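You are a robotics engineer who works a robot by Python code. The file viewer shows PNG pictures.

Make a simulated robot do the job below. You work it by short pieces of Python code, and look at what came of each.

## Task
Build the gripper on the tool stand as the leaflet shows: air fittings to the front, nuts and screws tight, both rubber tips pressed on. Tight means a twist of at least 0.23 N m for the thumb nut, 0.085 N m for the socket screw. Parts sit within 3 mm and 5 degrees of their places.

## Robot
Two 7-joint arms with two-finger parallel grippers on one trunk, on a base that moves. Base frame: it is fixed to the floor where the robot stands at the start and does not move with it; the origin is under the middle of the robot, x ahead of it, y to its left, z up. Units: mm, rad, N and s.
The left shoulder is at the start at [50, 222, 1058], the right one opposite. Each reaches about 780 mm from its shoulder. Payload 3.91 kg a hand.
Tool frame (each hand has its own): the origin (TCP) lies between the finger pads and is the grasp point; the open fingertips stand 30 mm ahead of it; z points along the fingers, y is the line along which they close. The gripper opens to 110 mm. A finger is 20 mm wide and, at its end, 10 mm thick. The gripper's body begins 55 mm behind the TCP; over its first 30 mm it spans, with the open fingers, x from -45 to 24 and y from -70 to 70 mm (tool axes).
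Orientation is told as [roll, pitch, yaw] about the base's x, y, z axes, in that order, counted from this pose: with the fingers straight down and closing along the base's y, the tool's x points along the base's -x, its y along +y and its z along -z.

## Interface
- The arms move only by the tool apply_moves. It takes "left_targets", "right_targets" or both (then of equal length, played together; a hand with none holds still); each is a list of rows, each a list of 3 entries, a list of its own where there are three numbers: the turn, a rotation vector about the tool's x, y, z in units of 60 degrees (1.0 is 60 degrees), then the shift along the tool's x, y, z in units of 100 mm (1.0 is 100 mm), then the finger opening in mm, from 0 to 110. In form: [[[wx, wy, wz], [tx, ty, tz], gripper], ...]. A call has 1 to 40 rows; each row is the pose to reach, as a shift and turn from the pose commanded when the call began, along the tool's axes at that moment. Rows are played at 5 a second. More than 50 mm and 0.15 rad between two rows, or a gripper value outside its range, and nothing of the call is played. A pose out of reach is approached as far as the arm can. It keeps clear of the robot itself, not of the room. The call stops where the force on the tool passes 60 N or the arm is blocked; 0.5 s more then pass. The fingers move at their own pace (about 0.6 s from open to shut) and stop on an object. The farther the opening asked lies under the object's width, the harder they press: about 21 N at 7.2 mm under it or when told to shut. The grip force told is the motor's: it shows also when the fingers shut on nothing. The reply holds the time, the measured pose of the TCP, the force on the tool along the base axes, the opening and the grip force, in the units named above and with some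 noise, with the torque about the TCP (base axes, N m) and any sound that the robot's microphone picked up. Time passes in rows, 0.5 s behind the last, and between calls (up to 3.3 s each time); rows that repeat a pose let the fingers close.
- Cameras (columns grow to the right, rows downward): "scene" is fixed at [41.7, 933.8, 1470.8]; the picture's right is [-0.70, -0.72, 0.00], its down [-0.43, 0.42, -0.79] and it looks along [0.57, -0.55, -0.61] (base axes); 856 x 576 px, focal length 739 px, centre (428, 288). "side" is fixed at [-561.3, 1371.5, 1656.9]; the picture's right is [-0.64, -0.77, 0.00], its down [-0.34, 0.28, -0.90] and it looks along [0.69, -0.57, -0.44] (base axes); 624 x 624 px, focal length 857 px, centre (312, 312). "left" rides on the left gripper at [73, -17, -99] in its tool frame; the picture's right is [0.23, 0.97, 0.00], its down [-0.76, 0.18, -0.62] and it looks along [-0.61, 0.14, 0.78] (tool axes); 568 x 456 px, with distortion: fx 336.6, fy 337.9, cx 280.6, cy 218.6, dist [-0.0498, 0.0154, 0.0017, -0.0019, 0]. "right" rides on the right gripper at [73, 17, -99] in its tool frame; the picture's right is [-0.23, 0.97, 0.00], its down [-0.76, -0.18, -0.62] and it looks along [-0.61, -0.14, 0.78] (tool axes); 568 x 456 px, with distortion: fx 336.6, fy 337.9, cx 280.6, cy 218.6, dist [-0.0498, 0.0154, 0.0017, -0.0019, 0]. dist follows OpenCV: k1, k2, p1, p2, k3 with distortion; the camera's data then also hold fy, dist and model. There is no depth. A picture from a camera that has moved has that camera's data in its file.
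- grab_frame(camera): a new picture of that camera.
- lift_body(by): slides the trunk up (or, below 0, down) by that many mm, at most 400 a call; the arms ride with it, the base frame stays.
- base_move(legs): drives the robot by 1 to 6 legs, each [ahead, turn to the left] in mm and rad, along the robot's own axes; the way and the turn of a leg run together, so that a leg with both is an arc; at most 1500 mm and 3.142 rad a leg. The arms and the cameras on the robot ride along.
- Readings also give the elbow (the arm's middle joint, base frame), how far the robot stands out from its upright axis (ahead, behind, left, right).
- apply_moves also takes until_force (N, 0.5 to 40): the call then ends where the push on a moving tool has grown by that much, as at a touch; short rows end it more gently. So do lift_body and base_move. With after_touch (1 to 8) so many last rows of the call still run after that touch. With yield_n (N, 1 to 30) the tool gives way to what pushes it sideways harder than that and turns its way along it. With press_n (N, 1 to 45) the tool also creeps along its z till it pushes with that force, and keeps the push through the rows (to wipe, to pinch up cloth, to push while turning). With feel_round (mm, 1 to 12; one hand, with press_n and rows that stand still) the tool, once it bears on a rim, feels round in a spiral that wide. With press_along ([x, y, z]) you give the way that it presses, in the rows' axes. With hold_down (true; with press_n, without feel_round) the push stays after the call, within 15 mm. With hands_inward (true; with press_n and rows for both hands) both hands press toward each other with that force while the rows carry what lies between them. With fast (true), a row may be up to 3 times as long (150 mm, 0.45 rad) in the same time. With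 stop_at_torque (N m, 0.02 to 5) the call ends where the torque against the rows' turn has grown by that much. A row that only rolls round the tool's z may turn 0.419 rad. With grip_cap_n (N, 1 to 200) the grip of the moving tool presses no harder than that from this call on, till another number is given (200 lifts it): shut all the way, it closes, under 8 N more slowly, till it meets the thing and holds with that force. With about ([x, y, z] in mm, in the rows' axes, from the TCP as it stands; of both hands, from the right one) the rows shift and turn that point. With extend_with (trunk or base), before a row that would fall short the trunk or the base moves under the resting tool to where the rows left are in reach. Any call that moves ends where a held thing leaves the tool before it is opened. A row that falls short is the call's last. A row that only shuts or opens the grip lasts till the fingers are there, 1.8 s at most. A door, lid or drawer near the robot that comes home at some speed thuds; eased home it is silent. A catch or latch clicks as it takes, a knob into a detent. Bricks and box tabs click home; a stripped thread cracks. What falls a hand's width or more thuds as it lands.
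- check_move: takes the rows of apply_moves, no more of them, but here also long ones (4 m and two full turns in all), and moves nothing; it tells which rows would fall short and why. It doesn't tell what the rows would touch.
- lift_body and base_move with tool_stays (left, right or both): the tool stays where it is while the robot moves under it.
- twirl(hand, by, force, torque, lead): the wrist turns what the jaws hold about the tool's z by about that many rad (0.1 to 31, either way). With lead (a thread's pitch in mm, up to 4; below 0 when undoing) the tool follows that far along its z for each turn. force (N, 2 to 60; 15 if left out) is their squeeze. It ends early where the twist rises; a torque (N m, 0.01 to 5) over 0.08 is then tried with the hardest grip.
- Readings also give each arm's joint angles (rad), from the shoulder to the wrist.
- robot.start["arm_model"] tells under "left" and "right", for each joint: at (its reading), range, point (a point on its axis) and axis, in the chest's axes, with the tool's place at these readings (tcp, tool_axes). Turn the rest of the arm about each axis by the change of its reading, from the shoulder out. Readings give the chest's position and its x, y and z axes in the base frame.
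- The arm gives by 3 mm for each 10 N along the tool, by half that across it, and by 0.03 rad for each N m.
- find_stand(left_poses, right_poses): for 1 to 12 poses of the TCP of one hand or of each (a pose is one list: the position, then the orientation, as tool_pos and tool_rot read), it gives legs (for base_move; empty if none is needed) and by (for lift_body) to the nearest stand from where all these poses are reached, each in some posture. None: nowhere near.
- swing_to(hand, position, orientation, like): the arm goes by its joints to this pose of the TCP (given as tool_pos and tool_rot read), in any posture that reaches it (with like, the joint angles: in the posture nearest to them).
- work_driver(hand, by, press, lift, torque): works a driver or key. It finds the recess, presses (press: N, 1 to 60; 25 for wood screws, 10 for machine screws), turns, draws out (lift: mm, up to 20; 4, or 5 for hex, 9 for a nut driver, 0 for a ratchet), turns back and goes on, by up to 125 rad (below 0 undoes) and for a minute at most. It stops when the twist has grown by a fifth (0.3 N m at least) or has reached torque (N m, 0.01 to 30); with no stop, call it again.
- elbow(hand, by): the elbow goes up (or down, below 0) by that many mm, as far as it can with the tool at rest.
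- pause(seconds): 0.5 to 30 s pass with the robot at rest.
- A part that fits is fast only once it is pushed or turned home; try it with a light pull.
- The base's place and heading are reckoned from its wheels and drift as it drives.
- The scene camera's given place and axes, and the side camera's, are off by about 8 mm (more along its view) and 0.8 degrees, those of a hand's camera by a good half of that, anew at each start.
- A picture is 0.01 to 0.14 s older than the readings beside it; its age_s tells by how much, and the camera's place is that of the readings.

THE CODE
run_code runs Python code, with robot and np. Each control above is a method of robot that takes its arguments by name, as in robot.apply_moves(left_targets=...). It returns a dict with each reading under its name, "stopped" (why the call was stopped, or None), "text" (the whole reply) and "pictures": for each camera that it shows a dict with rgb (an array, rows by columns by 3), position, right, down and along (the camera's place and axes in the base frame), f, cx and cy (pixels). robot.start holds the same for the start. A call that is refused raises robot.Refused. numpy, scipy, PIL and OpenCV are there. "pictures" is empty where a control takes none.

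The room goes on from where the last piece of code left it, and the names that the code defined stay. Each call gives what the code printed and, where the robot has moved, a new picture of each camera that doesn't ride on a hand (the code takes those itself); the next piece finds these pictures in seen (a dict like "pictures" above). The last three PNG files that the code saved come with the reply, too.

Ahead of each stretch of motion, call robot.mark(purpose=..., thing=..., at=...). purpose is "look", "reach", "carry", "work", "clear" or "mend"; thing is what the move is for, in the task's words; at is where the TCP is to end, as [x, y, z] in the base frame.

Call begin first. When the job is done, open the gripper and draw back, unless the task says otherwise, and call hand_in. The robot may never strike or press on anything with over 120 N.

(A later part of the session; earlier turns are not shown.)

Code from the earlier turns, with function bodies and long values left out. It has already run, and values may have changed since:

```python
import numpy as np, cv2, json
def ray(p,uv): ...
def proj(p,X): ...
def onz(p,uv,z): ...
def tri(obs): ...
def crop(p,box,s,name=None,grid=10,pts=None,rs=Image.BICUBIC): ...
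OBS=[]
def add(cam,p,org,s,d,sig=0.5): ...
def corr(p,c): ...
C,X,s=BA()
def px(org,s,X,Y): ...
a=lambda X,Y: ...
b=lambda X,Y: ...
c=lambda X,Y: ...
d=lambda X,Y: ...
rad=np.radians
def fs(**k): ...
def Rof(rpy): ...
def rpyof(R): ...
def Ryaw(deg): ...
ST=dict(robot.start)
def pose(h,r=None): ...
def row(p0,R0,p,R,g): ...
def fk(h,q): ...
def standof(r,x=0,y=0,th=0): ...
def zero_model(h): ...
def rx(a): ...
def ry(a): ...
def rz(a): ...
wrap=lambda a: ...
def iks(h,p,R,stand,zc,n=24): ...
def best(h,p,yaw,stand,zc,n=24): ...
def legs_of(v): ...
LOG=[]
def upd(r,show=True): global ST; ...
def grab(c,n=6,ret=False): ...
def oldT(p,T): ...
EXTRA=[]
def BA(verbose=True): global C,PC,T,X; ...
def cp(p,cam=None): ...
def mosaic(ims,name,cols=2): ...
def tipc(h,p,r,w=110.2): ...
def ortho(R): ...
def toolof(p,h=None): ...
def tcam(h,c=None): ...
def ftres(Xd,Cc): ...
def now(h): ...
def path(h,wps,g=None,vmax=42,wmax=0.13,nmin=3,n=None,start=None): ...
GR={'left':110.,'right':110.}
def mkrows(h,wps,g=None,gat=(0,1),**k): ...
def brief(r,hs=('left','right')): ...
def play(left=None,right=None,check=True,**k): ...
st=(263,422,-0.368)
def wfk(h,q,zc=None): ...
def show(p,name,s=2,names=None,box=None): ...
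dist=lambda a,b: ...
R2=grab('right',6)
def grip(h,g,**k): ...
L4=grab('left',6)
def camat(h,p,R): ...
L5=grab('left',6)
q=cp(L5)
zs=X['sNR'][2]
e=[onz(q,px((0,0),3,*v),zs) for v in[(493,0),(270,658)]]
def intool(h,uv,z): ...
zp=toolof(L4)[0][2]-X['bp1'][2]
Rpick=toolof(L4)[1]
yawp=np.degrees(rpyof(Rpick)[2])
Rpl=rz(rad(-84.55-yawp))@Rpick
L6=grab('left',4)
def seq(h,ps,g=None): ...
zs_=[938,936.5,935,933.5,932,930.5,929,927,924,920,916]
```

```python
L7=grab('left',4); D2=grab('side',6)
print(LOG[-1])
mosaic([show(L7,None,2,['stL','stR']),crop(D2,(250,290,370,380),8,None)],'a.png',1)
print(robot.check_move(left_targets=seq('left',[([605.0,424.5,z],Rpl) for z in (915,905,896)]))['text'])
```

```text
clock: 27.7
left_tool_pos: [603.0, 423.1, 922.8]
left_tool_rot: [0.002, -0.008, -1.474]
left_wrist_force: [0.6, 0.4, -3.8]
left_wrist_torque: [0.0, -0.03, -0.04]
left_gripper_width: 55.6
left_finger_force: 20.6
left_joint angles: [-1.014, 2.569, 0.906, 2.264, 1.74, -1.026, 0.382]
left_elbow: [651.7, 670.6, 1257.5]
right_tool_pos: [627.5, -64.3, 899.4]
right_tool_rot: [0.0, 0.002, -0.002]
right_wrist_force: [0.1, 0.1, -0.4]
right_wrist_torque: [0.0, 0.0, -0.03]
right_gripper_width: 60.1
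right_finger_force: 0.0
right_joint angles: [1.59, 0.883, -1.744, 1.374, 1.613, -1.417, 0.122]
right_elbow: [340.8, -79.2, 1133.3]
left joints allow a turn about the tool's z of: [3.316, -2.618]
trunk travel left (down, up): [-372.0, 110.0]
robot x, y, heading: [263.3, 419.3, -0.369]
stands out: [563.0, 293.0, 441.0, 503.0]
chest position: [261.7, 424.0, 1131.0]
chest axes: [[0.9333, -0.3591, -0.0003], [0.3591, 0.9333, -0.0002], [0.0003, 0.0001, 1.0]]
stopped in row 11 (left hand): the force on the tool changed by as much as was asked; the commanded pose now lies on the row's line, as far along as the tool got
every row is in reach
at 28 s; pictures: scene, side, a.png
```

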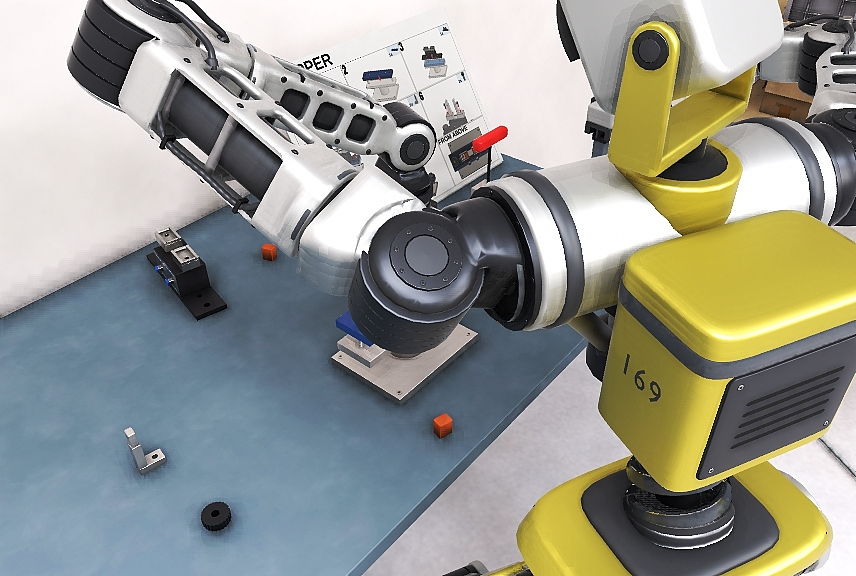

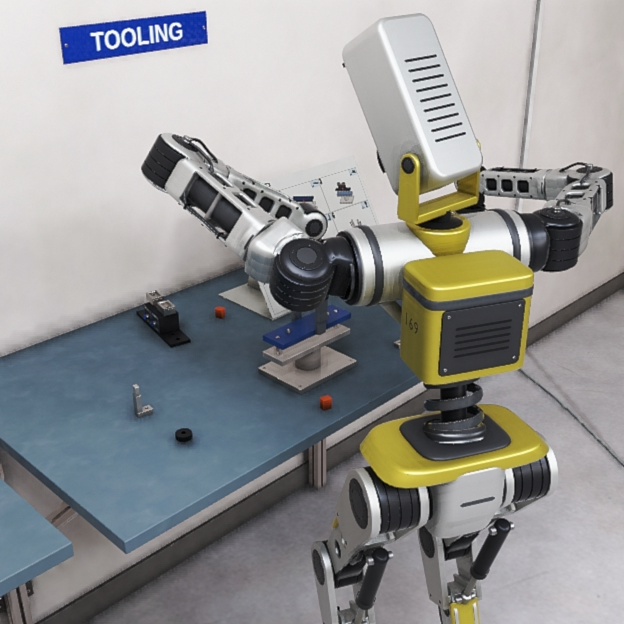

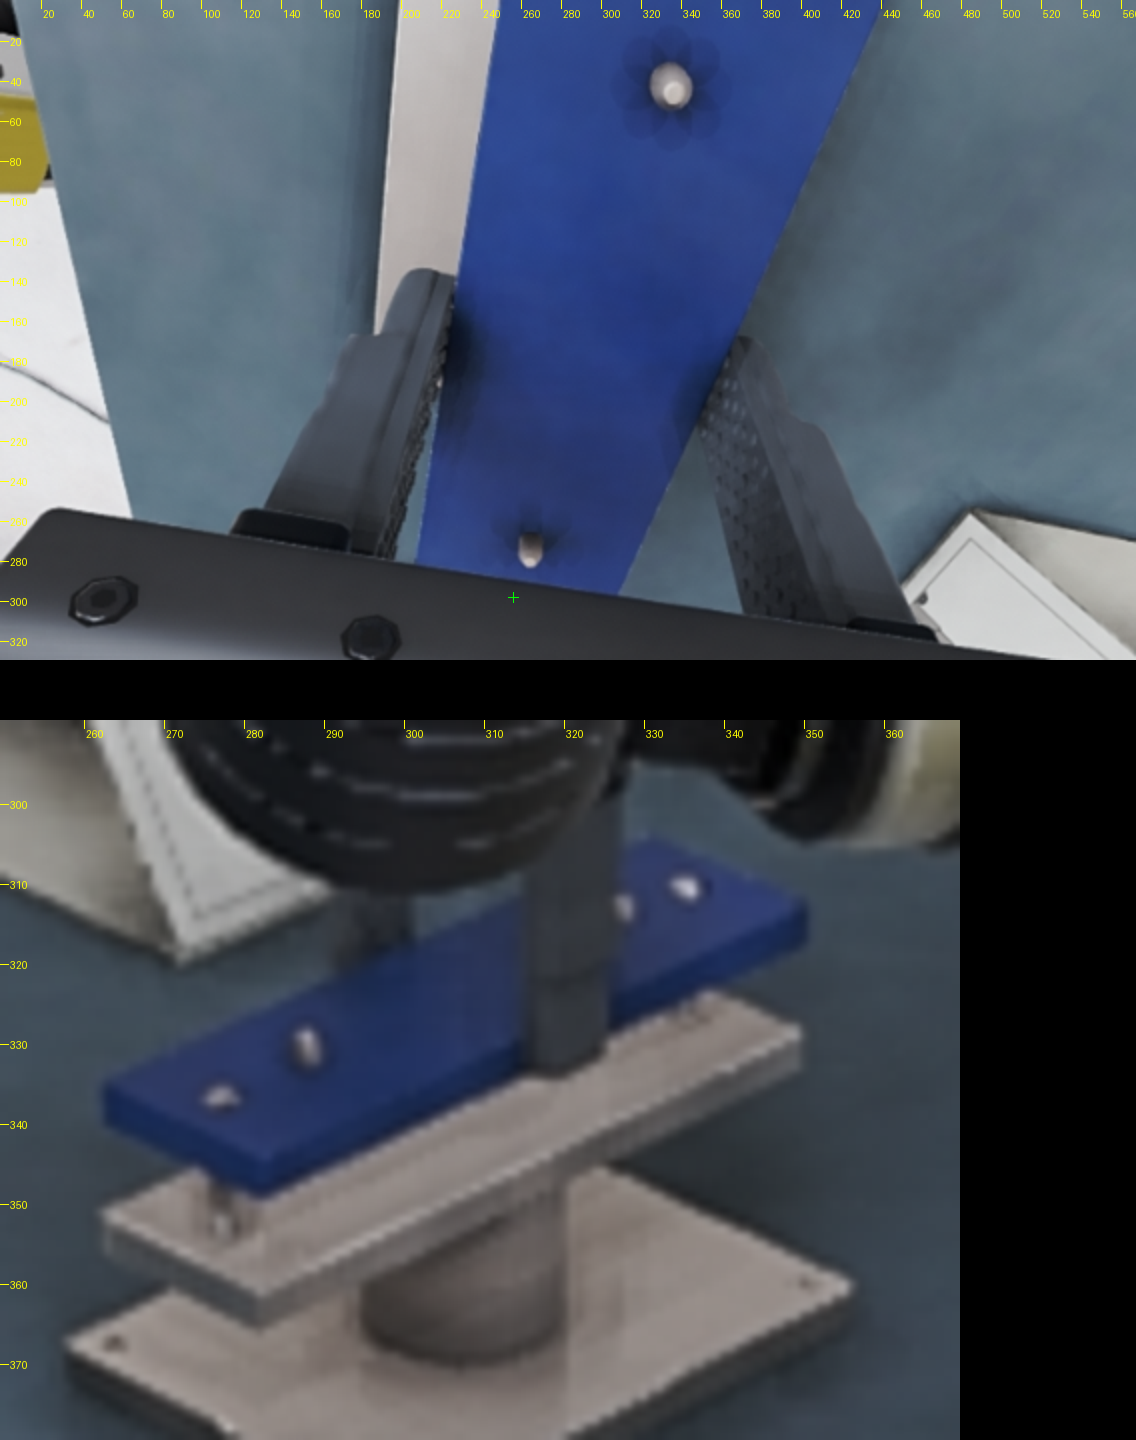

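```python
r=play(left=seq('left',[([605.0,424.4,z],Rpl) for z in (919,915,910,905,901,898,896.5,895,893.5,892.5)]),until_force=8)
```

```text
t 30.2 stopped: stopped in row 10 (left hand): the force on the tool changed by as much as was asked; the commanded pose now lies on the row's line, as far along as the tool got
  > left joints allow a turn about the tool's z of: [3.316, -2.618]
  > stopped in row 10 (left hand): the force on the tool changed by as much as was asked; the commanded pose now lies on the row's line, as far along as the tool got
left [606.03 422.98 899.63] [ -0.07  -0.28 -84.32] F [-0.3, 0.0, -3.2] M [-0.03, -0.04, -0.01] w 55.6 gf 20.7 q [-1.1   2.57  0.91  2.25  1.66 -1.02  0.41] zc 1131.2
at 30 s; pictures: scene, side
```

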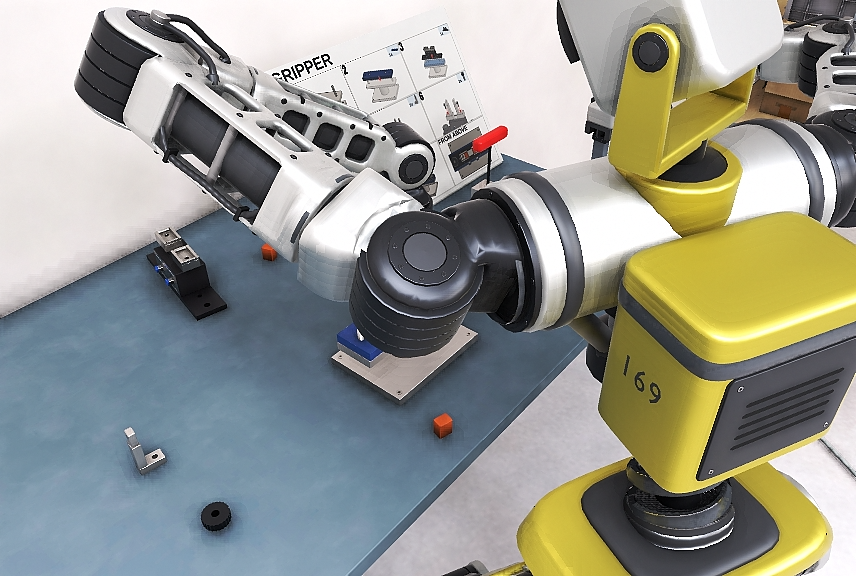

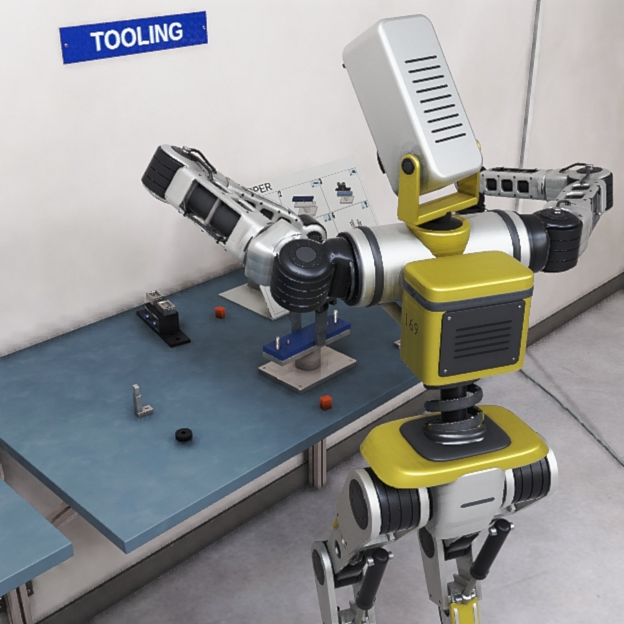

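```python
L8=grab('left',4); D2=grab('side',6); S2=grab('scene',4)
mosaic([crop(S2,(325,315,405,385),10,None),crop(D2,(255,310,360,385),8,None)],'a.png',2)
show(L8,'b.png',2,['stL','stR','pNR','qNR','pFR','qFR'])
for P_,uv in((L6,[(600,10),(567,490)]),(L7,[(399*1.5,10),(378*1.5,325*1.5)])):
    e=[onz(cp(P_),px((0,0),3,*v),809.5) for v in uv]; print(e)
print(X['pNL'],X['pNR'])
print(onz(cp(L6),px((0,0),3,1424,729),800),onz(cp(L7),px((0,0),2,971,509),800))
```

```text
[array([541.31, 458.35, 809.5 ]), array([552.14, 352.03, 809.5 ])]
[array([542.73, 458.55, 809.5 ]), array([552.95, 361.01, 809.5 ])]
[537.21 498.76 809.57] [552.77 340.2  809.5 ]
[823.02 347.98 800.  ] [823.3  347.79 800.  ]
at 30 s; pictures: a.png, b.png
```

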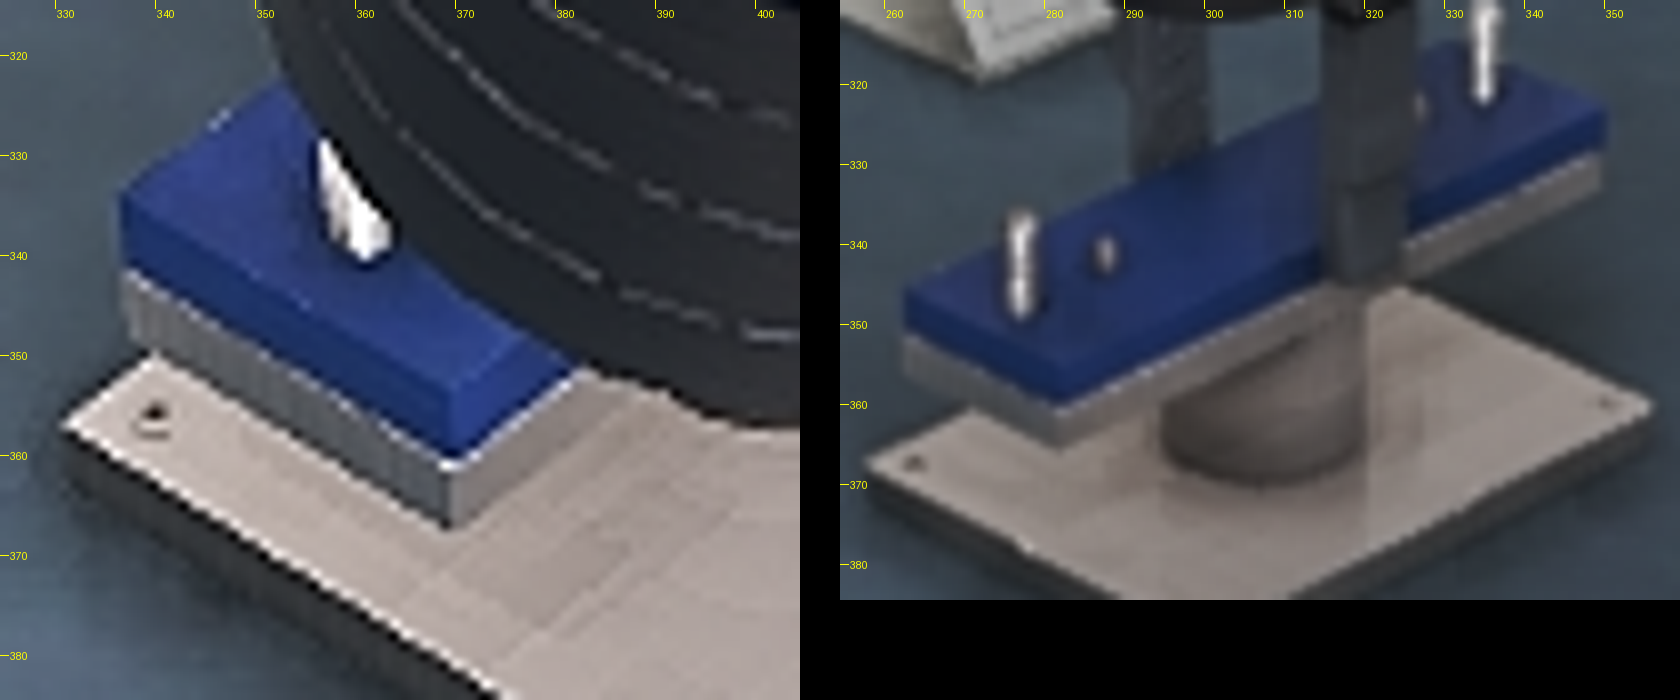

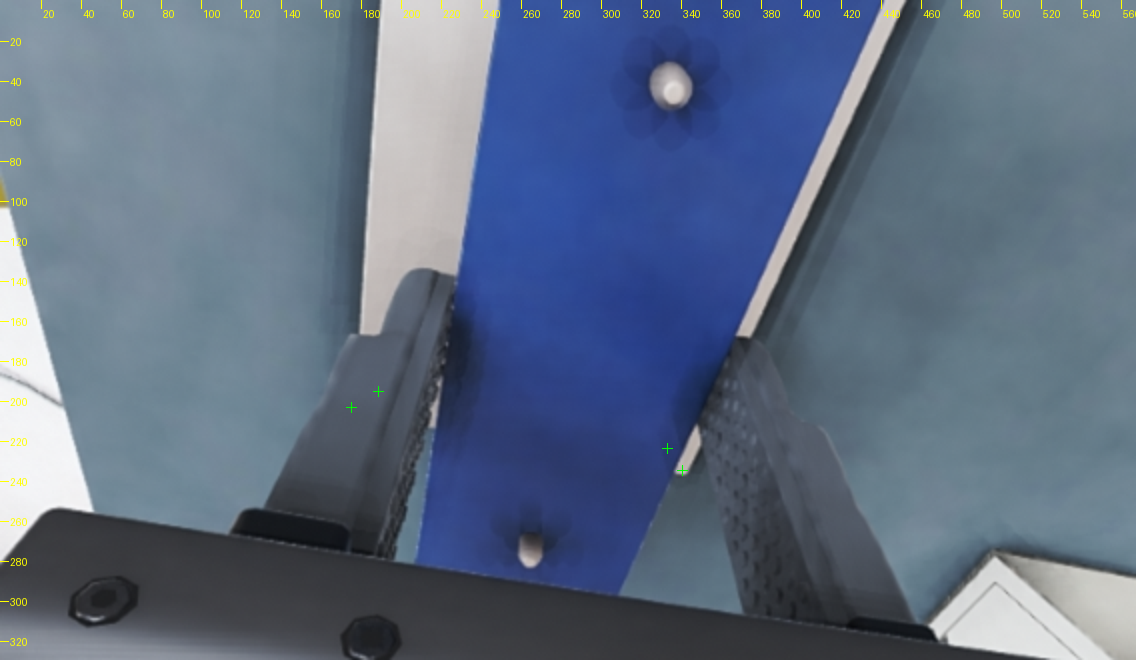

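```python
p_,R_=now('left')
rows_=seq('left',[(p_+[0,0,-1.5],R_),(p_+[0,0,-2.8],R_)])
play(left=rows_)
robot.mark(purpose='clear',thing='blue adapter plate',at=[612,450,960])
p_,R_=now('left')
rows_=seq('left',[(p_,R_),(p_+[0,0,2],R_),(p_+[0,0,14],R_),(p_+[1,4,34],R_),(p_+[4,15,54],R_),(p_+[7,27,62],R_)],g=72)
play(left=rows_)
L9=grab('left',6); show(L9,'a.png',3,['stL','stR','pNR','qNR','pFR','qFR','sNR','sFR'])
gc=(X['jh1']+X['jh2'])/2; print(gc,np.degrees(np.arctan2(*(X['jh2']-X['gh'])[[1,0]])))
for yw in(-7.3,172.7):
  for pp_ in([950,553.5,865],[945,554,950]):
    o=[t for t in iks('left',pp_,Ryaw(yw),st,1131,30) if t[1][1]<1.57 and t[1][5]<0 and t[0]>0.0]
    print(yw,pp_); [print('  ',round(t[0],2),t[1],t[2]) for t in o]
```

```text
0.52 -0.95  0.64  1.04 -1.6   0.26] [ 676.47  645.51 1056.87]
   0.37 [ 1.2   0.49 -0.78  0.64  0.89 -1.64  0.23] [ 674.53  639.2  1047.35]
   0.33 [ 1.17  0.45 -0.6   0.64  0.73 -1.68  0.19] [ 672.54  631.19 1038.74]
   0.3 [ 1.14  0.41 -0.43  0.64  0.57 -1.71  0.15] [ 670.54  621.57 1031.38]
   0.27 [ 1.12  0.36 -0.26  0.64  0.39 -1.74  0.1 ] [ 668.62  610.5  1025.61]
   0.25 [ 1.11  0.3  -0.09  0.64  0.22 -1.75  0.04] [ 666.84  598.27 1021.79]
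   0.25 [ 1.11  0.25  0.09  0.64  0.03 -1.76 -0.01] [ 665.28  585.28 1020.18]
   0.25 [ 1.12  0.19  0.26  0.64 -0.15 -1.76 -0.07] [ 664.02  572.01 1020.97]
   0.26 [ 1.14  0.14  0.43  0.64 -0.34 -1.74 -0.13] [ 663.11  559.01 1024.17]
   0.29 [ 1.17  0.09  0.6   0.64 -0.52 -1.72 -0.19] [ 662.6   546.77 1029.69]
   0.32 [ 1.2   0.05  0.78  0.64 -0.7  -1.69 -0.23] [ 662.5   535.78 1037.3 ]
   0.36 [ 1.24  0.01  0.95  0.64 -0.88 -1.64 -0.27] [ 662.8   526.41 1046.69]
   0.38 [ 1.29 -0.02  1.12  0.64 -1.05 -1.6  -0.31] [ 663.5   518.93 1057.5 ]
   0.36 [ 1.34 -0.04  1.29  0.64 -1.22 -1.54 -0.33] [ 664.55  513.54 1069.36]
   0.35 [ 1.4  -0.05  1.47  0.64 -1.39 -1.49 -0.35] [ 665.92  510.36 1081.89]
   0.35 [ 1.45 -0.05  1.64  0.64 -1.56 -1.43 -0.35] [ 667.57  509.46 1094.72]
   0.36 [ 1.51 -0.04  1.81  0.64 -1.73 -1.38 -0.35] [ 669.44  510.86 1107.5 ]
   0.38 [ 1.56 -0.02  1.98  0.64 -1.9  -1.32 -0.33] [ 671.5   514.55 1119.85]
   0.4 [ 1.61  0.    2.16  0.64 -2.08 -1.27 -0.31] [ 673.67  520.44 1131.39]
   0.24 [ 1.65  0.04  2.33  0.64 -2.26 -1.22 -0.27] [ 675.9   528.4  1141.74]
   0.07 [ 1.69  0.08  2.5   0.64 -2.45 -1.18 -0.23] [ 678.1   538.22 1150.52]
-7.3 [945, 554, 950]
   0.07 [ 1.9   0.51 -2.5   0.76  2.34 -1.31  0.25] [ 677.72  644.33 1200.71]
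   0.24 [ 1.85  0.55 -2.33  0.76  2.19 -1.36  0.29] [ 678.88  653.87 1189.9 ]
   0.41 [ 1.8   0.59 -2.16  0.76  2.04 -1.41  0.32] [ 679.84  661.33 1178.15]
   0.55 [ 1.74  0.61 -1.98  0.76  1.89 -1.46  0.34] [ 680.6   666.74 1165.81]
   0.49 [ 1.68  0.63 -1.81  0.76  1.76 -1.51  0.36] [ 681.16  670.2  1153.1 ]
   0.44 [ 1.61  0.64 -1.64  0.76  1.62 -1.57  0.36] [ 681.53  671.77 1140.22]
   0.39 [ 1.55  0.64 -1.47  0.76  1.49 -1.62  0.36] [ 681.71  671.48 1127.3 ]
   0.33 [ 1.48  0.63 -1.29  0.76  1.36 -1.67  0.35] [ 681.7   669.35 1114.46]
   0.28 [ 1.42  0.61 -1.12  0.76  1.22 -1.73  0.34] [ 681.48  665.31 1101.85]
   0.23 [ 1.36  0.58 -0.95  0.76  1.08 -1.78  0.31] [ 681.06  659.31 1089.67]
   0.18 [ 1.31  0.54 -0.78  0.76  0.92 -1.83  0.28] [ 680.42  651.26 1078.17]
   0.13 [ 1.27  0.5  -0.6   0.76  0.76 -1.87  0.24] [ 679.54  641.12 1067.7 ]
   0.09 [ 1.24  0.44 -0.43  0.76  0.59 -1.91  0.19] [ 678.43  628.94 1058.7 ]
   0.06 [ 1.21  0.38 -0.26  0.76  0.4  -1.95  0.12] [ 677.09  614.9  1051.66]
   0.04 [ 1.2   0.32 -0.09  0.76  0.21 -1.97  0.05] [ 675.56  599.35 1047.09]
   0.03 [ 1.2   0.25  0.09  0.76  0.01 -1.97 -0.02] [ 673.89  582.84 1045.39]
   0.04 [ 1.21  0.18  0.26  0.76 -0.19 -1.97 -0.1 ] [ 672.13  566.06 1046.82]
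   0.06 [ 1.24  0.12  0.43  0.76 -0.4  -1.95 -0.17] [ 670.37  549.77 1051.41]
   0.09 [ 1.27  0.06  0.6   0.76 -0.59 -1.91 -0.24] [ 668.69  534.66 1058.97]
   0.14 [ 1.31  0.01  0.78  0.76 -0.79 -1.87 -0.29] [ 667.15  521.36 1069.13]
   0.19 [ 1.36 -0.04  0.95  0.76 -0.97 -1.81 -0.34] [ 665.81  510.29 1081.44]
   0.25 [ 1.42 -0.07  1.12  0.76 -1.14 -1.76 -0.38] [ 664.7   501.75 1095.38]
   0.31 [ 1.48 -0.09  1.29  0.76 -1.31 -1.69 -0.4 ] [ 663.86  495.92 1110.45]
   0.29 [ 1.55 -0.11  1.47  0.76 -1.48 -1.62 -0.41] [ 663.29  492.88 1126.21]
   0.29 [ 1.61 -0.11  1.64  0.76 -1.64 -1.56 -0.41] [ 663.01  492.67 1142.21]
   0.3 [ 1.68 -0.1   1.81  0.76 -1.81 -1.49 -0.4 ] [ 663.02  495.27 1158.03]
   0.32 [ 1.74 -0.08  1.98  0.76 -1.98 -1.43 -0.38] [ 663.33  500.68 1173.25]
   0.36 [ 1.8  -0.05  2.16  0.76 -2.15 -1.37 -0.35] [ 663.94  508.79 1187.41]
   0.24 [ 1.85 -0.    2.33  0.76 -2.33 -1.31 -0.3 ] [ 664.84  519.47 1200.03]
   0.07 [ 1.9   0.05  2.5   0.76 -2.52 -1.27 -0.25] [ 666.01  532.45 1210.6 ]
172.7 [950, 553.5, 865]
   0.06 [ 1.69  0.46 -2.5   0.64  2.39 -1.19 -2.94] [ 686.95  627.72 1147.63]
   0.1 [ 1.65  0.5  -2.33  0.64  2.22 -1.23 -2.91] [ 686.7   636.22 1139.37]
   0.12 [ 1.61  0.53 -2.16  0.64  2.06 -1.27 -2.88] [ 686.16  643.1  1130.15]
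   0.14 [ 1.56  0.55 -1.98  0.64  1.91 -1.32 -2.86] [ 685.36  648.35 1120.22]
   0.16 [ 1.51  0.57 -1.81  0.64  1.76 -1.37 -2.84] [ 684.32  651.96 1109.83]
   0.16 [ 1.45  0.58 -1.64  0.64  1.62 -1.41 -2.84] [ 683.08  653.95 1099.15]
   0.16 [ 1.4   0.58 -1.47  0.64  1.48 -1.46 -2.84] [ 681.65  654.31 1088.35]
   0.15 [ 1.34  0.57 -1.29  0.64  1.33 -1.51 -2.85] [ 680.06  653.04 1077.59]
   0.14 [ 1.29  0.55 -1.12  0.64  1.19 -1.55 -2.86] [ 678.33  650.12 1067.03]
   0.12 [ 1.24  0.52 -0.95  0.64  1.04 -1.6  -2.88] [ 676.47  645.51 1056.87]
   0.09 [ 1.2   0.49 -0.78  0.64  0.89 -1.64 -2.91] [ 674.53  639.2  1047.35]
   0.05 [ 1.17  0.45 -0.6   0.64  0.73 -1.68 -2.95] [ 672.54  631.19 1038.74]
   0.01 [ 1.14  0.41 -0.43  0.64  0.57 -1.71 -2.99] [ 670.54  621.57 1031.38]
   0.05 [ 1.17  0.09  0.6   0.64 -0.52 -1.72  2.96] [ 662.6   546.77 1029.69]
   0.09 [ 1.2   0.05  0.78  0.64 -0.7  -1.69  2.91] [ 662.5   535.78 1037.3 ]
   0.14 [ 1.24  0.01  0.95  0.64 -0.88 -1.64  2.87] [ 662.8   526.41 1046.69]
   0.17 [ 1.29 -0.02  1.12  0.64 -1.05 -1.6   2.83] [ 663.5   518.93 1057.5 ]
   0.19 [ 1.34 -0.04  1.29  0.64 -1.22 -1.54  2.81] [ 664.55  513.54 1069.36]
   0.21 [ 1.4  -0.05  1.47  0.64 -1.39 -1.49  2.79] [ 665.92  510.36 1081.89]
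   0.21 [ 1.45 -0.05  1.64  0.64 -1.56 -1.43  2.79] [ 667.57  509.46 1094.72]
   0.21 [ 1.51 -0.04  1.81  0.64 -1.73 -1.38  2.79] [ 669.44  510.86 1107.5 ]
   0.19 [ 1.56 -0.02  1.98  0.64 -1.9  -1.32  2.81] [ 671.5   514.55 1119.85]
   0.17 [ 1.61  0.    2.16  0.64 -2.08 -1.27  2.83] [ 673.67  520.44 1131.39]
   0.14 [ 1.65  0.04  2.33  0.64 -2.26 -1.22  2.87] [ 675.9   528.4  1141.74]
   0.07 [ 1.69  0.08  2.5   0.64 -2.45 -1.18  2.91] [ 678.1   538.22 1150.52]
172.7 [945, 554, 950]
   0.07 [ 1.9   0.51 -2.5   0.76  2.34 -1.31 -2.89] [ 677.72  644.33 1200.71]
   0.15 [ 1.85  0.55 -2.33  0.76  2.19 -1.36 -2.85] [ 678.88  653.87 1189.9 ]
   0.18 [ 1.8   0.59 -2.16  0.76  2.04 -1.41 -2.82] [ 679.84  661.33 1178.15]
   0.2 [ 1.74  0.61 -1.98  0.76  1.89 -1.46 -2.8 ] [ 680.6   666.74 1165.81]
   0.22 [ 1.68  0.63 -1.81  0.76  1.76 -1.51 -2.79] [ 681.16  670.2  1153.1 ]
   0.22 [ 1.61  0.64 -1.64  0.76  1.62 -1.57 -2.78] [ 681.53  671.77 1140.22]
   0.22 [ 1.55  0.64 -1.47  0.76  1.49 -1.62 -2.78] [ 681.71  671.48 1127.3 ]
   0.21 [ 1.48  0.63 -1.29  0.76  1.36 -1.67 -2.79] [ 681.7   669.35 1114.46]
   0.2 [ 1.42  0.61 -1.12  0.76  1.22 -1.73 -2.8 ] [ 681.48  665.31 1101.85]
   0.17 [ 1.36  0.58 -0.95  0.76  1.08 -1.78 -2.83] [ 681.06  659.31 1089.67]
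   0.14 [ 1.31  0.54 -0.78  0.76  0.92 -1.83 -2.86] [ 680.42  651.26 1078.17]
   0.1 [ 1.27  0.5  -0.6   0.76  0.76 -1.87 -2.9 ] [ 679.54  641.12 1067.7 ]
   0.05 [ 1.24  0.44 -0.43  0.76  0.59 -1.91 -2.95] [ 678.43  628.94 1058.7 ]
   0.03 [ 1.24  0.12  0.43  0.76 -0.4  -1.95  2.97] [ 670.37  549.77 1051.41]
   0.09 [ 1.27  0.06  0.6   0.76 -0.59 -1.91  2.9 ] [ 668.69  534.66 1058.97]
   0.14 [ 1.31  0.01  0.78  0.76 -0.79 -1.87  2.85] [ 667.15  521.36 1069.13]
   0.19 [ 1.36 -0.04  0.95  0.76 -0.97 -1.81  2.8 ] [ 665.81  510.29 1081.44]
   0.24 [ 1.42 -0.07  1.12  0.76 -1.14 -1.76  2.77] [ 664.7   501.75 1095.38]
   0.26 [ 1.48 -0.09  1.29  0.76 -1.31 -1.69  2.74] [ 663.86  495.92 1110.45]
   0.27 [ 1.55 -0.11  1.47  0.76 -1.48 -1.62  2.73] [ 663.29  492.88 1126.21]
   0.27 [ 1.61 -0.11  1.64  0.76 -1.64 -1.56  2.73] [ 663.01  492.67 1142.21]
   0.26 [ 1.68 -0.1   1.81  0.76 -1.81 -1.49  2.74] [ 663.02  495.27 1158.03]
   0.24 [ 1.74 -0.08  1.98  0.76 -1.98 -1.43  2.76] [ 663.33  500.68 1173.25]
   0.21 [ 1.8  -0.05  2.16  0.76 -2.15 -1.37  2.8 ] [ 663.94  508.79 1187.41]
   0.16 [ 1.85 -0.    2.33  0.76 -2.33 -1.31  2.84] [ 664.84  519.47 1200.03]
   0.07 [ 1.9   0.05  2.5   0.76 -2.52 -1.27  2.9 ] [ 666.01  532.45 1210.6 ]
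at 33 s; pictures: scene, side, a.png
```

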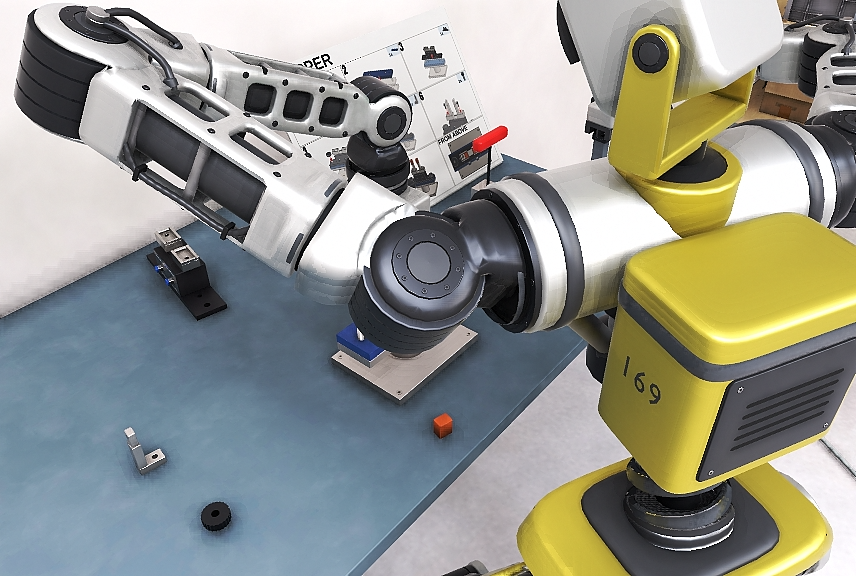

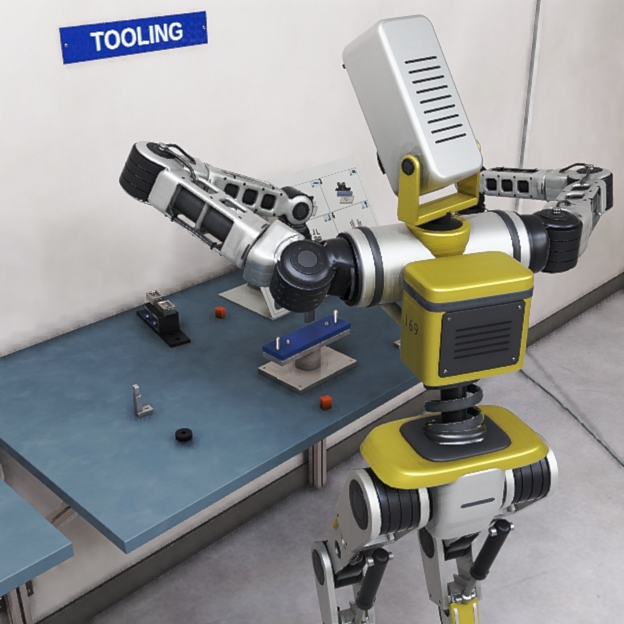

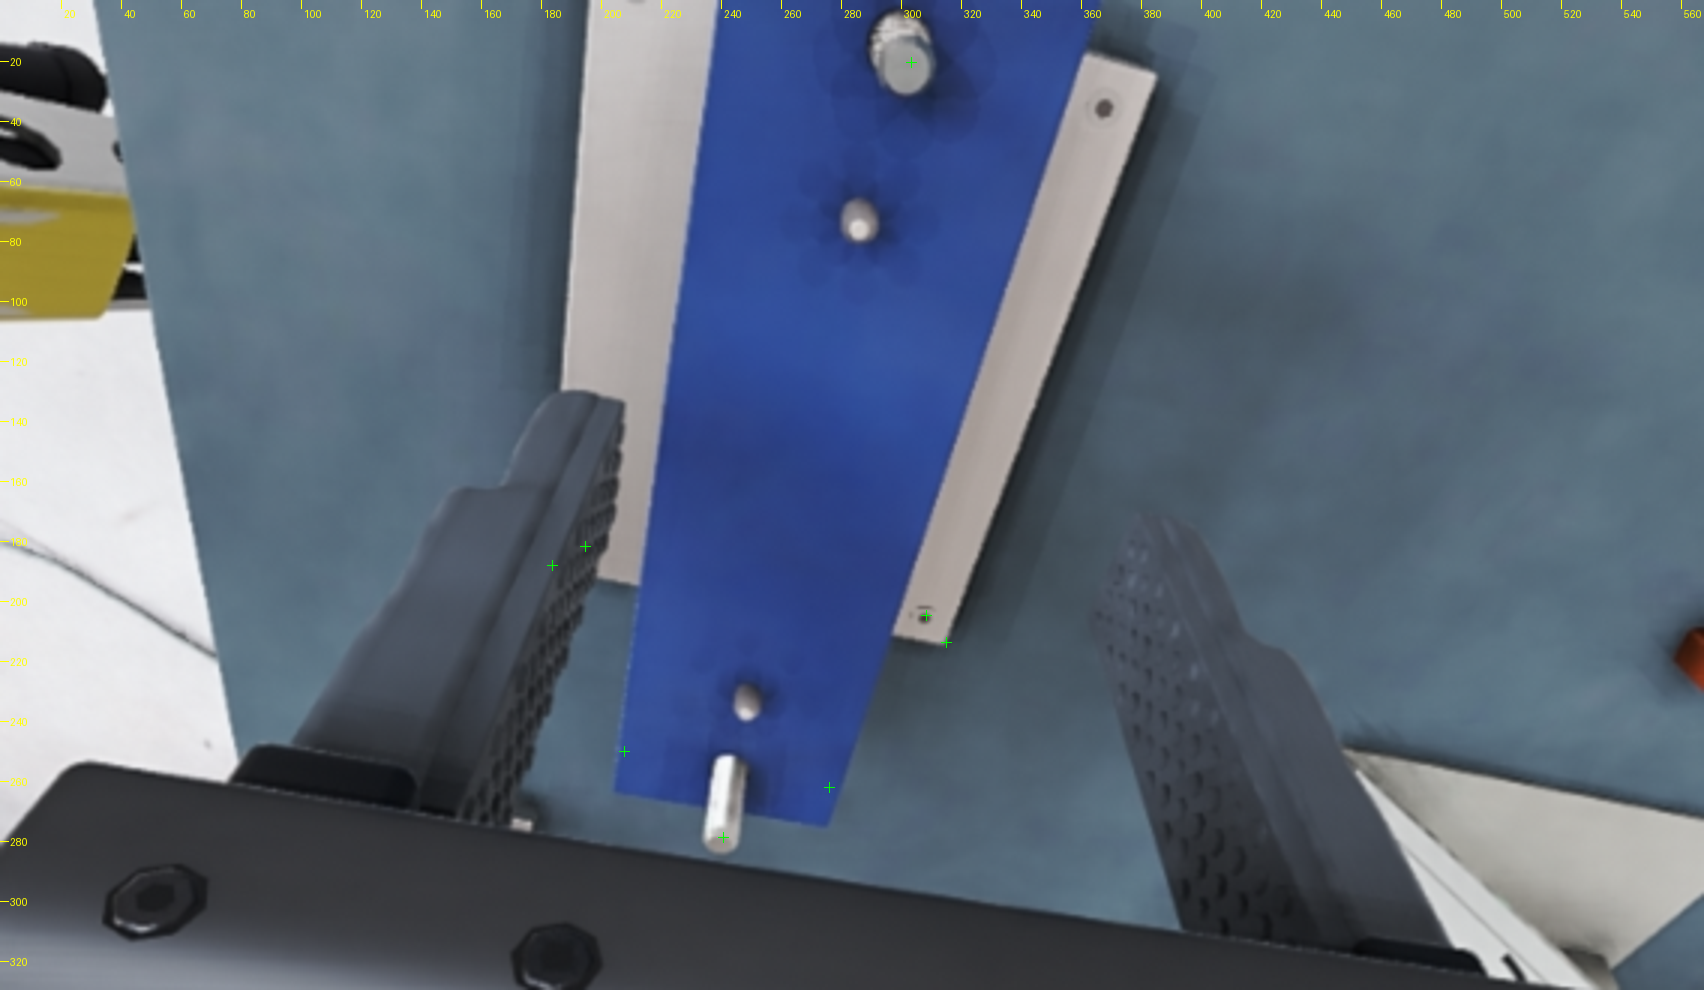

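```python
print(LOG[-2].split('\n')[1:4],LOG[-1].split('\n')[1:9], toolof(L9)[0])
OBS[:]=[o for o in OBS if not(o[1] is L5 and o[2] in('stR','stL'))]
OBS+= [('left',L5,'stR',(110.0,253.4),0.4),('left',L5,'stL',(198.3,41.0),0.4)]
add('left',L9,(0,0),3,dict(stL=(906,66),stR=(720,843),pFR=(946,645),qFR=(924,617),pFL=(1157,74),qFL=(1104,108)),0.4)
add('left',L8,(0,0),2,dict(pFR=(683,475)),0.6)
s=BA(); print('; '.join(f'{k} {X[k]}' for k in['stL','stR','sNR','pFL','pFR','bA','gh','gp','jh1','jh2']))
q=cp(L9); zs=X['sNR'][2]
print('pins',[onz(q,px((0,0),3,*v),zs+18) for v in[(859,228),(746,712)]],'corners',[onz(q,px((0,0),3,*v),zs+10) for v in[(614,792),(828,827)]])
print('studs',(X['stL']+X['stR'])/2,np.degrees(np.arctan2(*(X['stL']-X['stR'])[[1,0]])))
qa=np.array(ST['left_joint angles'])
for qb in (np.array([1.61,0.64,-1.64,0.76,1.62,-1.57,-2.78]),np.array([1.3,0.54,-0.78,0.76,0.92,-1.83,-2.86])):
  for u in np.linspace(0,1,9):
    p,R,pts=wfk('left',qa+(qb-qa)*u); print(p.round(),np.degrees(rpyof(R)).round(),pts[3].round())
```

```text
['left_tool_pos: [604.0, 424.5, 900.0]', 'left_tool_rot: [0.001, -0.006, -1.475]', 'left_wrist_force: [0.6, -1.2, 5.1]'] ['left_tool_pos: [610.1, 453.7, 959.3]', 'left_tool_rot: [-0.001, -0.006, -1.475]', 'left_wrist_force: [0.6, -0.5, -0.3]', 'left_wrist_torque: [0.0, 0.05, 0.01]', 'left_gripper_width: 71.5', 'left_finger_force: 0.1', 'left_joint angles: [-0.935, 2.396, 0.96, 2.311, 1.827, -1.162, 0.265]', 'left_elbow: [637.9, 720.0, 1256.2]'] [610.15 453.4  959.39]
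cost 60.8 523 T [ 5.37 -6.31] -0.46
scene [-1.89 -8.08 14.16] [-0.27  0.07  0.23] sd [1.78 1.88 1.26] [0.12 0.11 0.1 ]
side [ 1.21 -0.15 -4.03] [-0.28 -0.23  0.03] sd [3.31 3.23 2.67] [0.12 0.12 0.11]
left [-2.87 -1.82  3.35] [ 0.03 -0.35 -0.17] sd [0.25 0.25 0.29] [0.08 0.08 0.06]
right [-2.85 -0.61 -2.05] [0.5  0.05 0.35] sd [0.32 0.32 0.34] [0.1  0.09 0.07]
stL [597.3  504.78 900.77]; stR [612.08 345.33 900.95]; sNR [586.01 328.49 864.58]; pFL [656.38 510.17 809.94]; pFR [671.9  350.89 810.06]; bA [714.03 628.08 809.66]; gh [870.68 563.65 806.48]; gp [896.62 560.26 806.49]; jh1 [913.12 557.95 864.1 ]; jh2 [986.13 548.62 864.11]
pins [array([599.78, 477.9 , 882.58]), array([610.07, 369.45, 882.58])] corners [array([586.38, 324.53, 874.58]), array([642.36, 330.12, 874.58])]
studs [604.69 425.06 900.86] 95.29822332313364
[611. 452. 959.] [ -0.  -0. -84.] [ 637.  719. 1257.]
[ 728.  537. 1000.] [  9.  -2. -79.] [ 584.  791. 1266.]
[ 788.  646. 1019.] [ 12.  -5. -77.] [ 537.  847. 1237.]
[809. 728. 991.] [ 10.  -9. -81.] [ 513.  878. 1179.]
[820. 751. 930.] [  7. -15. -92.] [ 520.  879. 1115.]
[837. 716. 872.] [   8.  -19. -111.] [ 556.  851. 1066.]
[864. 651. 848.] [  11.  -18. -136.] [ 607.  800. 1051.]
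[900. 591. 869.] [  10.  -10. -163.] [ 655.  737. 1077.]
[944. 557. 947.] [ -0.  -0. 173.] [ 682.  672. 1138.]
[611. 452. 959.] [ -0.  -0. -84.] [ 637.  719. 1257.]
[ 741.  526. 1018.] [ 15.  -3. -84.] [ 588.  791. 1261.]
[ 815.  640. 1061.] [ 23.  -2. -83.] [ 543.  847. 1230.]
[ 844.  747. 1055.] [ 24.  -1. -84.] [ 517.  878. 1172.]
[ 855.  804. 1001.] [ 20.  -1. -92.] [ 519.  879. 1105.]
[871. 794. 933.] [  15.   -2. -108.] [ 549.  850. 1049.]
[896. 728. 888.] [  11.   -4. -131.] [ 596.  797. 1020.]
[923. 639. 890.] [   7.   -3. -159.] [ 645.  727. 1029.]
[942. 554. 940.] [ -1.  -1. 173.] [ 680.  650. 1073.]
at 33 s; pictures: none, as the robot has not moved
```

```python
res_=[]
pa=wfk('left',qa)[0]
for pb in ([760,560,990],[800,570,990],[840,570,990],[880,560,1000],[700,540,980]):
  for yw in (-130,-160,-187):
    for t in iks('left',pb,Ryaw(yw),st,1131,30):
        if not(t[1][1]<1.5 and t[1][5]<0 and t[0]>0.1 and t[1][6]<1.5): continue
        W=[wfk('left',qa+(t[1]-qa)*u) for u in np.linspace(0,1,11)]
        Pp=np.array([w[0] for w in W]); dl=np.array(pb)-pa; dl/=np.linalg.norm(dl)
        dev=np.linalg.norm(np.cross(Pp-pa,dl),axis=1).max(); ln=np.linalg.norm(np.diff(Pp,axis=0),axis=1).sum()
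        res_.append((dev,Pp[:,2].min(),ln,pb,yw,t[1],t[2]))
for pb in ([760,560,990],[800,570,990],[840,570,990],[880,560,1000],[700,540,980]):
    for r_ in sorted([r_ for r_ in res_ if r_[3]==pb and r_[1]>925],key=lambda r_:r_[0])[:2]: print(round(r_[0]),round(r_[1]),round(r_[2]),r_[3],r_[4],r_[5],r_[6].round())
```

```text
103 947 433 [760, 560, 990] -187 [ 2.3   1.04 -2.33  1.88  1.88 -1.38 -2.22] [ 602.  796. 1230.]
103 947 433 [760, 560, 990] -160 [ 2.3   1.04 -2.33  1.88  1.88 -1.38 -1.75] [ 602.  796. 1230.]
117 934 474 [800, 570, 990] -187 [ 2.25  0.99 -2.33  1.71  1.91 -1.37 -2.35] [ 612.  783. 1231.]
117 934 474 [800, 570, 990] -160 [ 2.25  0.99 -2.33  1.71  1.91 -1.37 -1.88] [ 612.  783. 1231.]
142 932 511 [840, 570, 990] -187 [ 1.97  0.98 -1.98  1.5   1.79 -1.51 -2.42] [ 634.  771. 1193.]
142 932 511 [840, 570, 990] -160 [ 1.97  0.98 -1.98  1.5   1.79 -1.51 -1.95] [ 634.  771. 1193.]
177 932 583 [880, 560, 1000] -187 [ 1.73  0.88 -1.64  1.26  1.65 -1.66 -2.51] [ 656.  741. 1163.]
177 932 583 [880, 560, 1000] -160 [ 1.73  0.88 -1.64  1.26  1.65 -1.66 -2.04] [ 656.  741. 1163.]
75 955 388 [700, 540, 980] -187 [ 2.33  1.06 -2.33  2.12  1.84 -1.34 -2.  ] [ 596.  802. 1230.]
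75 955 388 [700, 540, 980] -160 [ 2.33  1.06 -2.33  2.12  1.84 -1.34 -1.53] [ 596.  802. 1230.]
at 33 s; pictures: none, as the robot has not moved
```

```python
robot.mark(purpose='reach',thing='gripper body',at=[950,553.5,870])
r=upd(robot.swing_to(hand='left',position=[785,565,990],orientation=[0,0,float(rad(-150))],like=[2.2,1.0,-2.25,1.75,1.88,-1.38,-1.7]),False); brief(r,['left'])
play(left=mkrows('left',[([900,556,975],-180),([948,553.6,945],-187.3)],g=80))
L10=grab('left',6); show(L10,'a.png',3,['gh','gp','jh1','jh2','j1NR','j1NL','j1FR','j1FL','j2NR','j2NL','j2FR','j2FL','t2','stL','f1top'])
```

```text
t 39.4 stopped: None
left [785.94 563.72 991.  ] [   0.29    0.15 -150.  ] F [-0.6, -0.2, -0.7] M [-0.03, -0.06, -0.02] w 71.5 gf 0.0 q [ 2.14  1.05 -2.15  1.77  1.82 -1.44 -1.62] zc 1134.7
t 41.4 stopped: None
  > left joints allow a turn about the tool's z of: [0.175, -5.934]
left [948.92 552.15 942.88] [ -0.37  -0.39 172.72] F [-0.1, -0.2, -0.3] M [0.0, 0.01, 0.01] w 79.8 gf 0.2 q [ 1.72  0.58 -2.    0.71  1.92 -1.45 -2.83] zc 1130.8
at 41 s; pictures: scene, side, a.png
```

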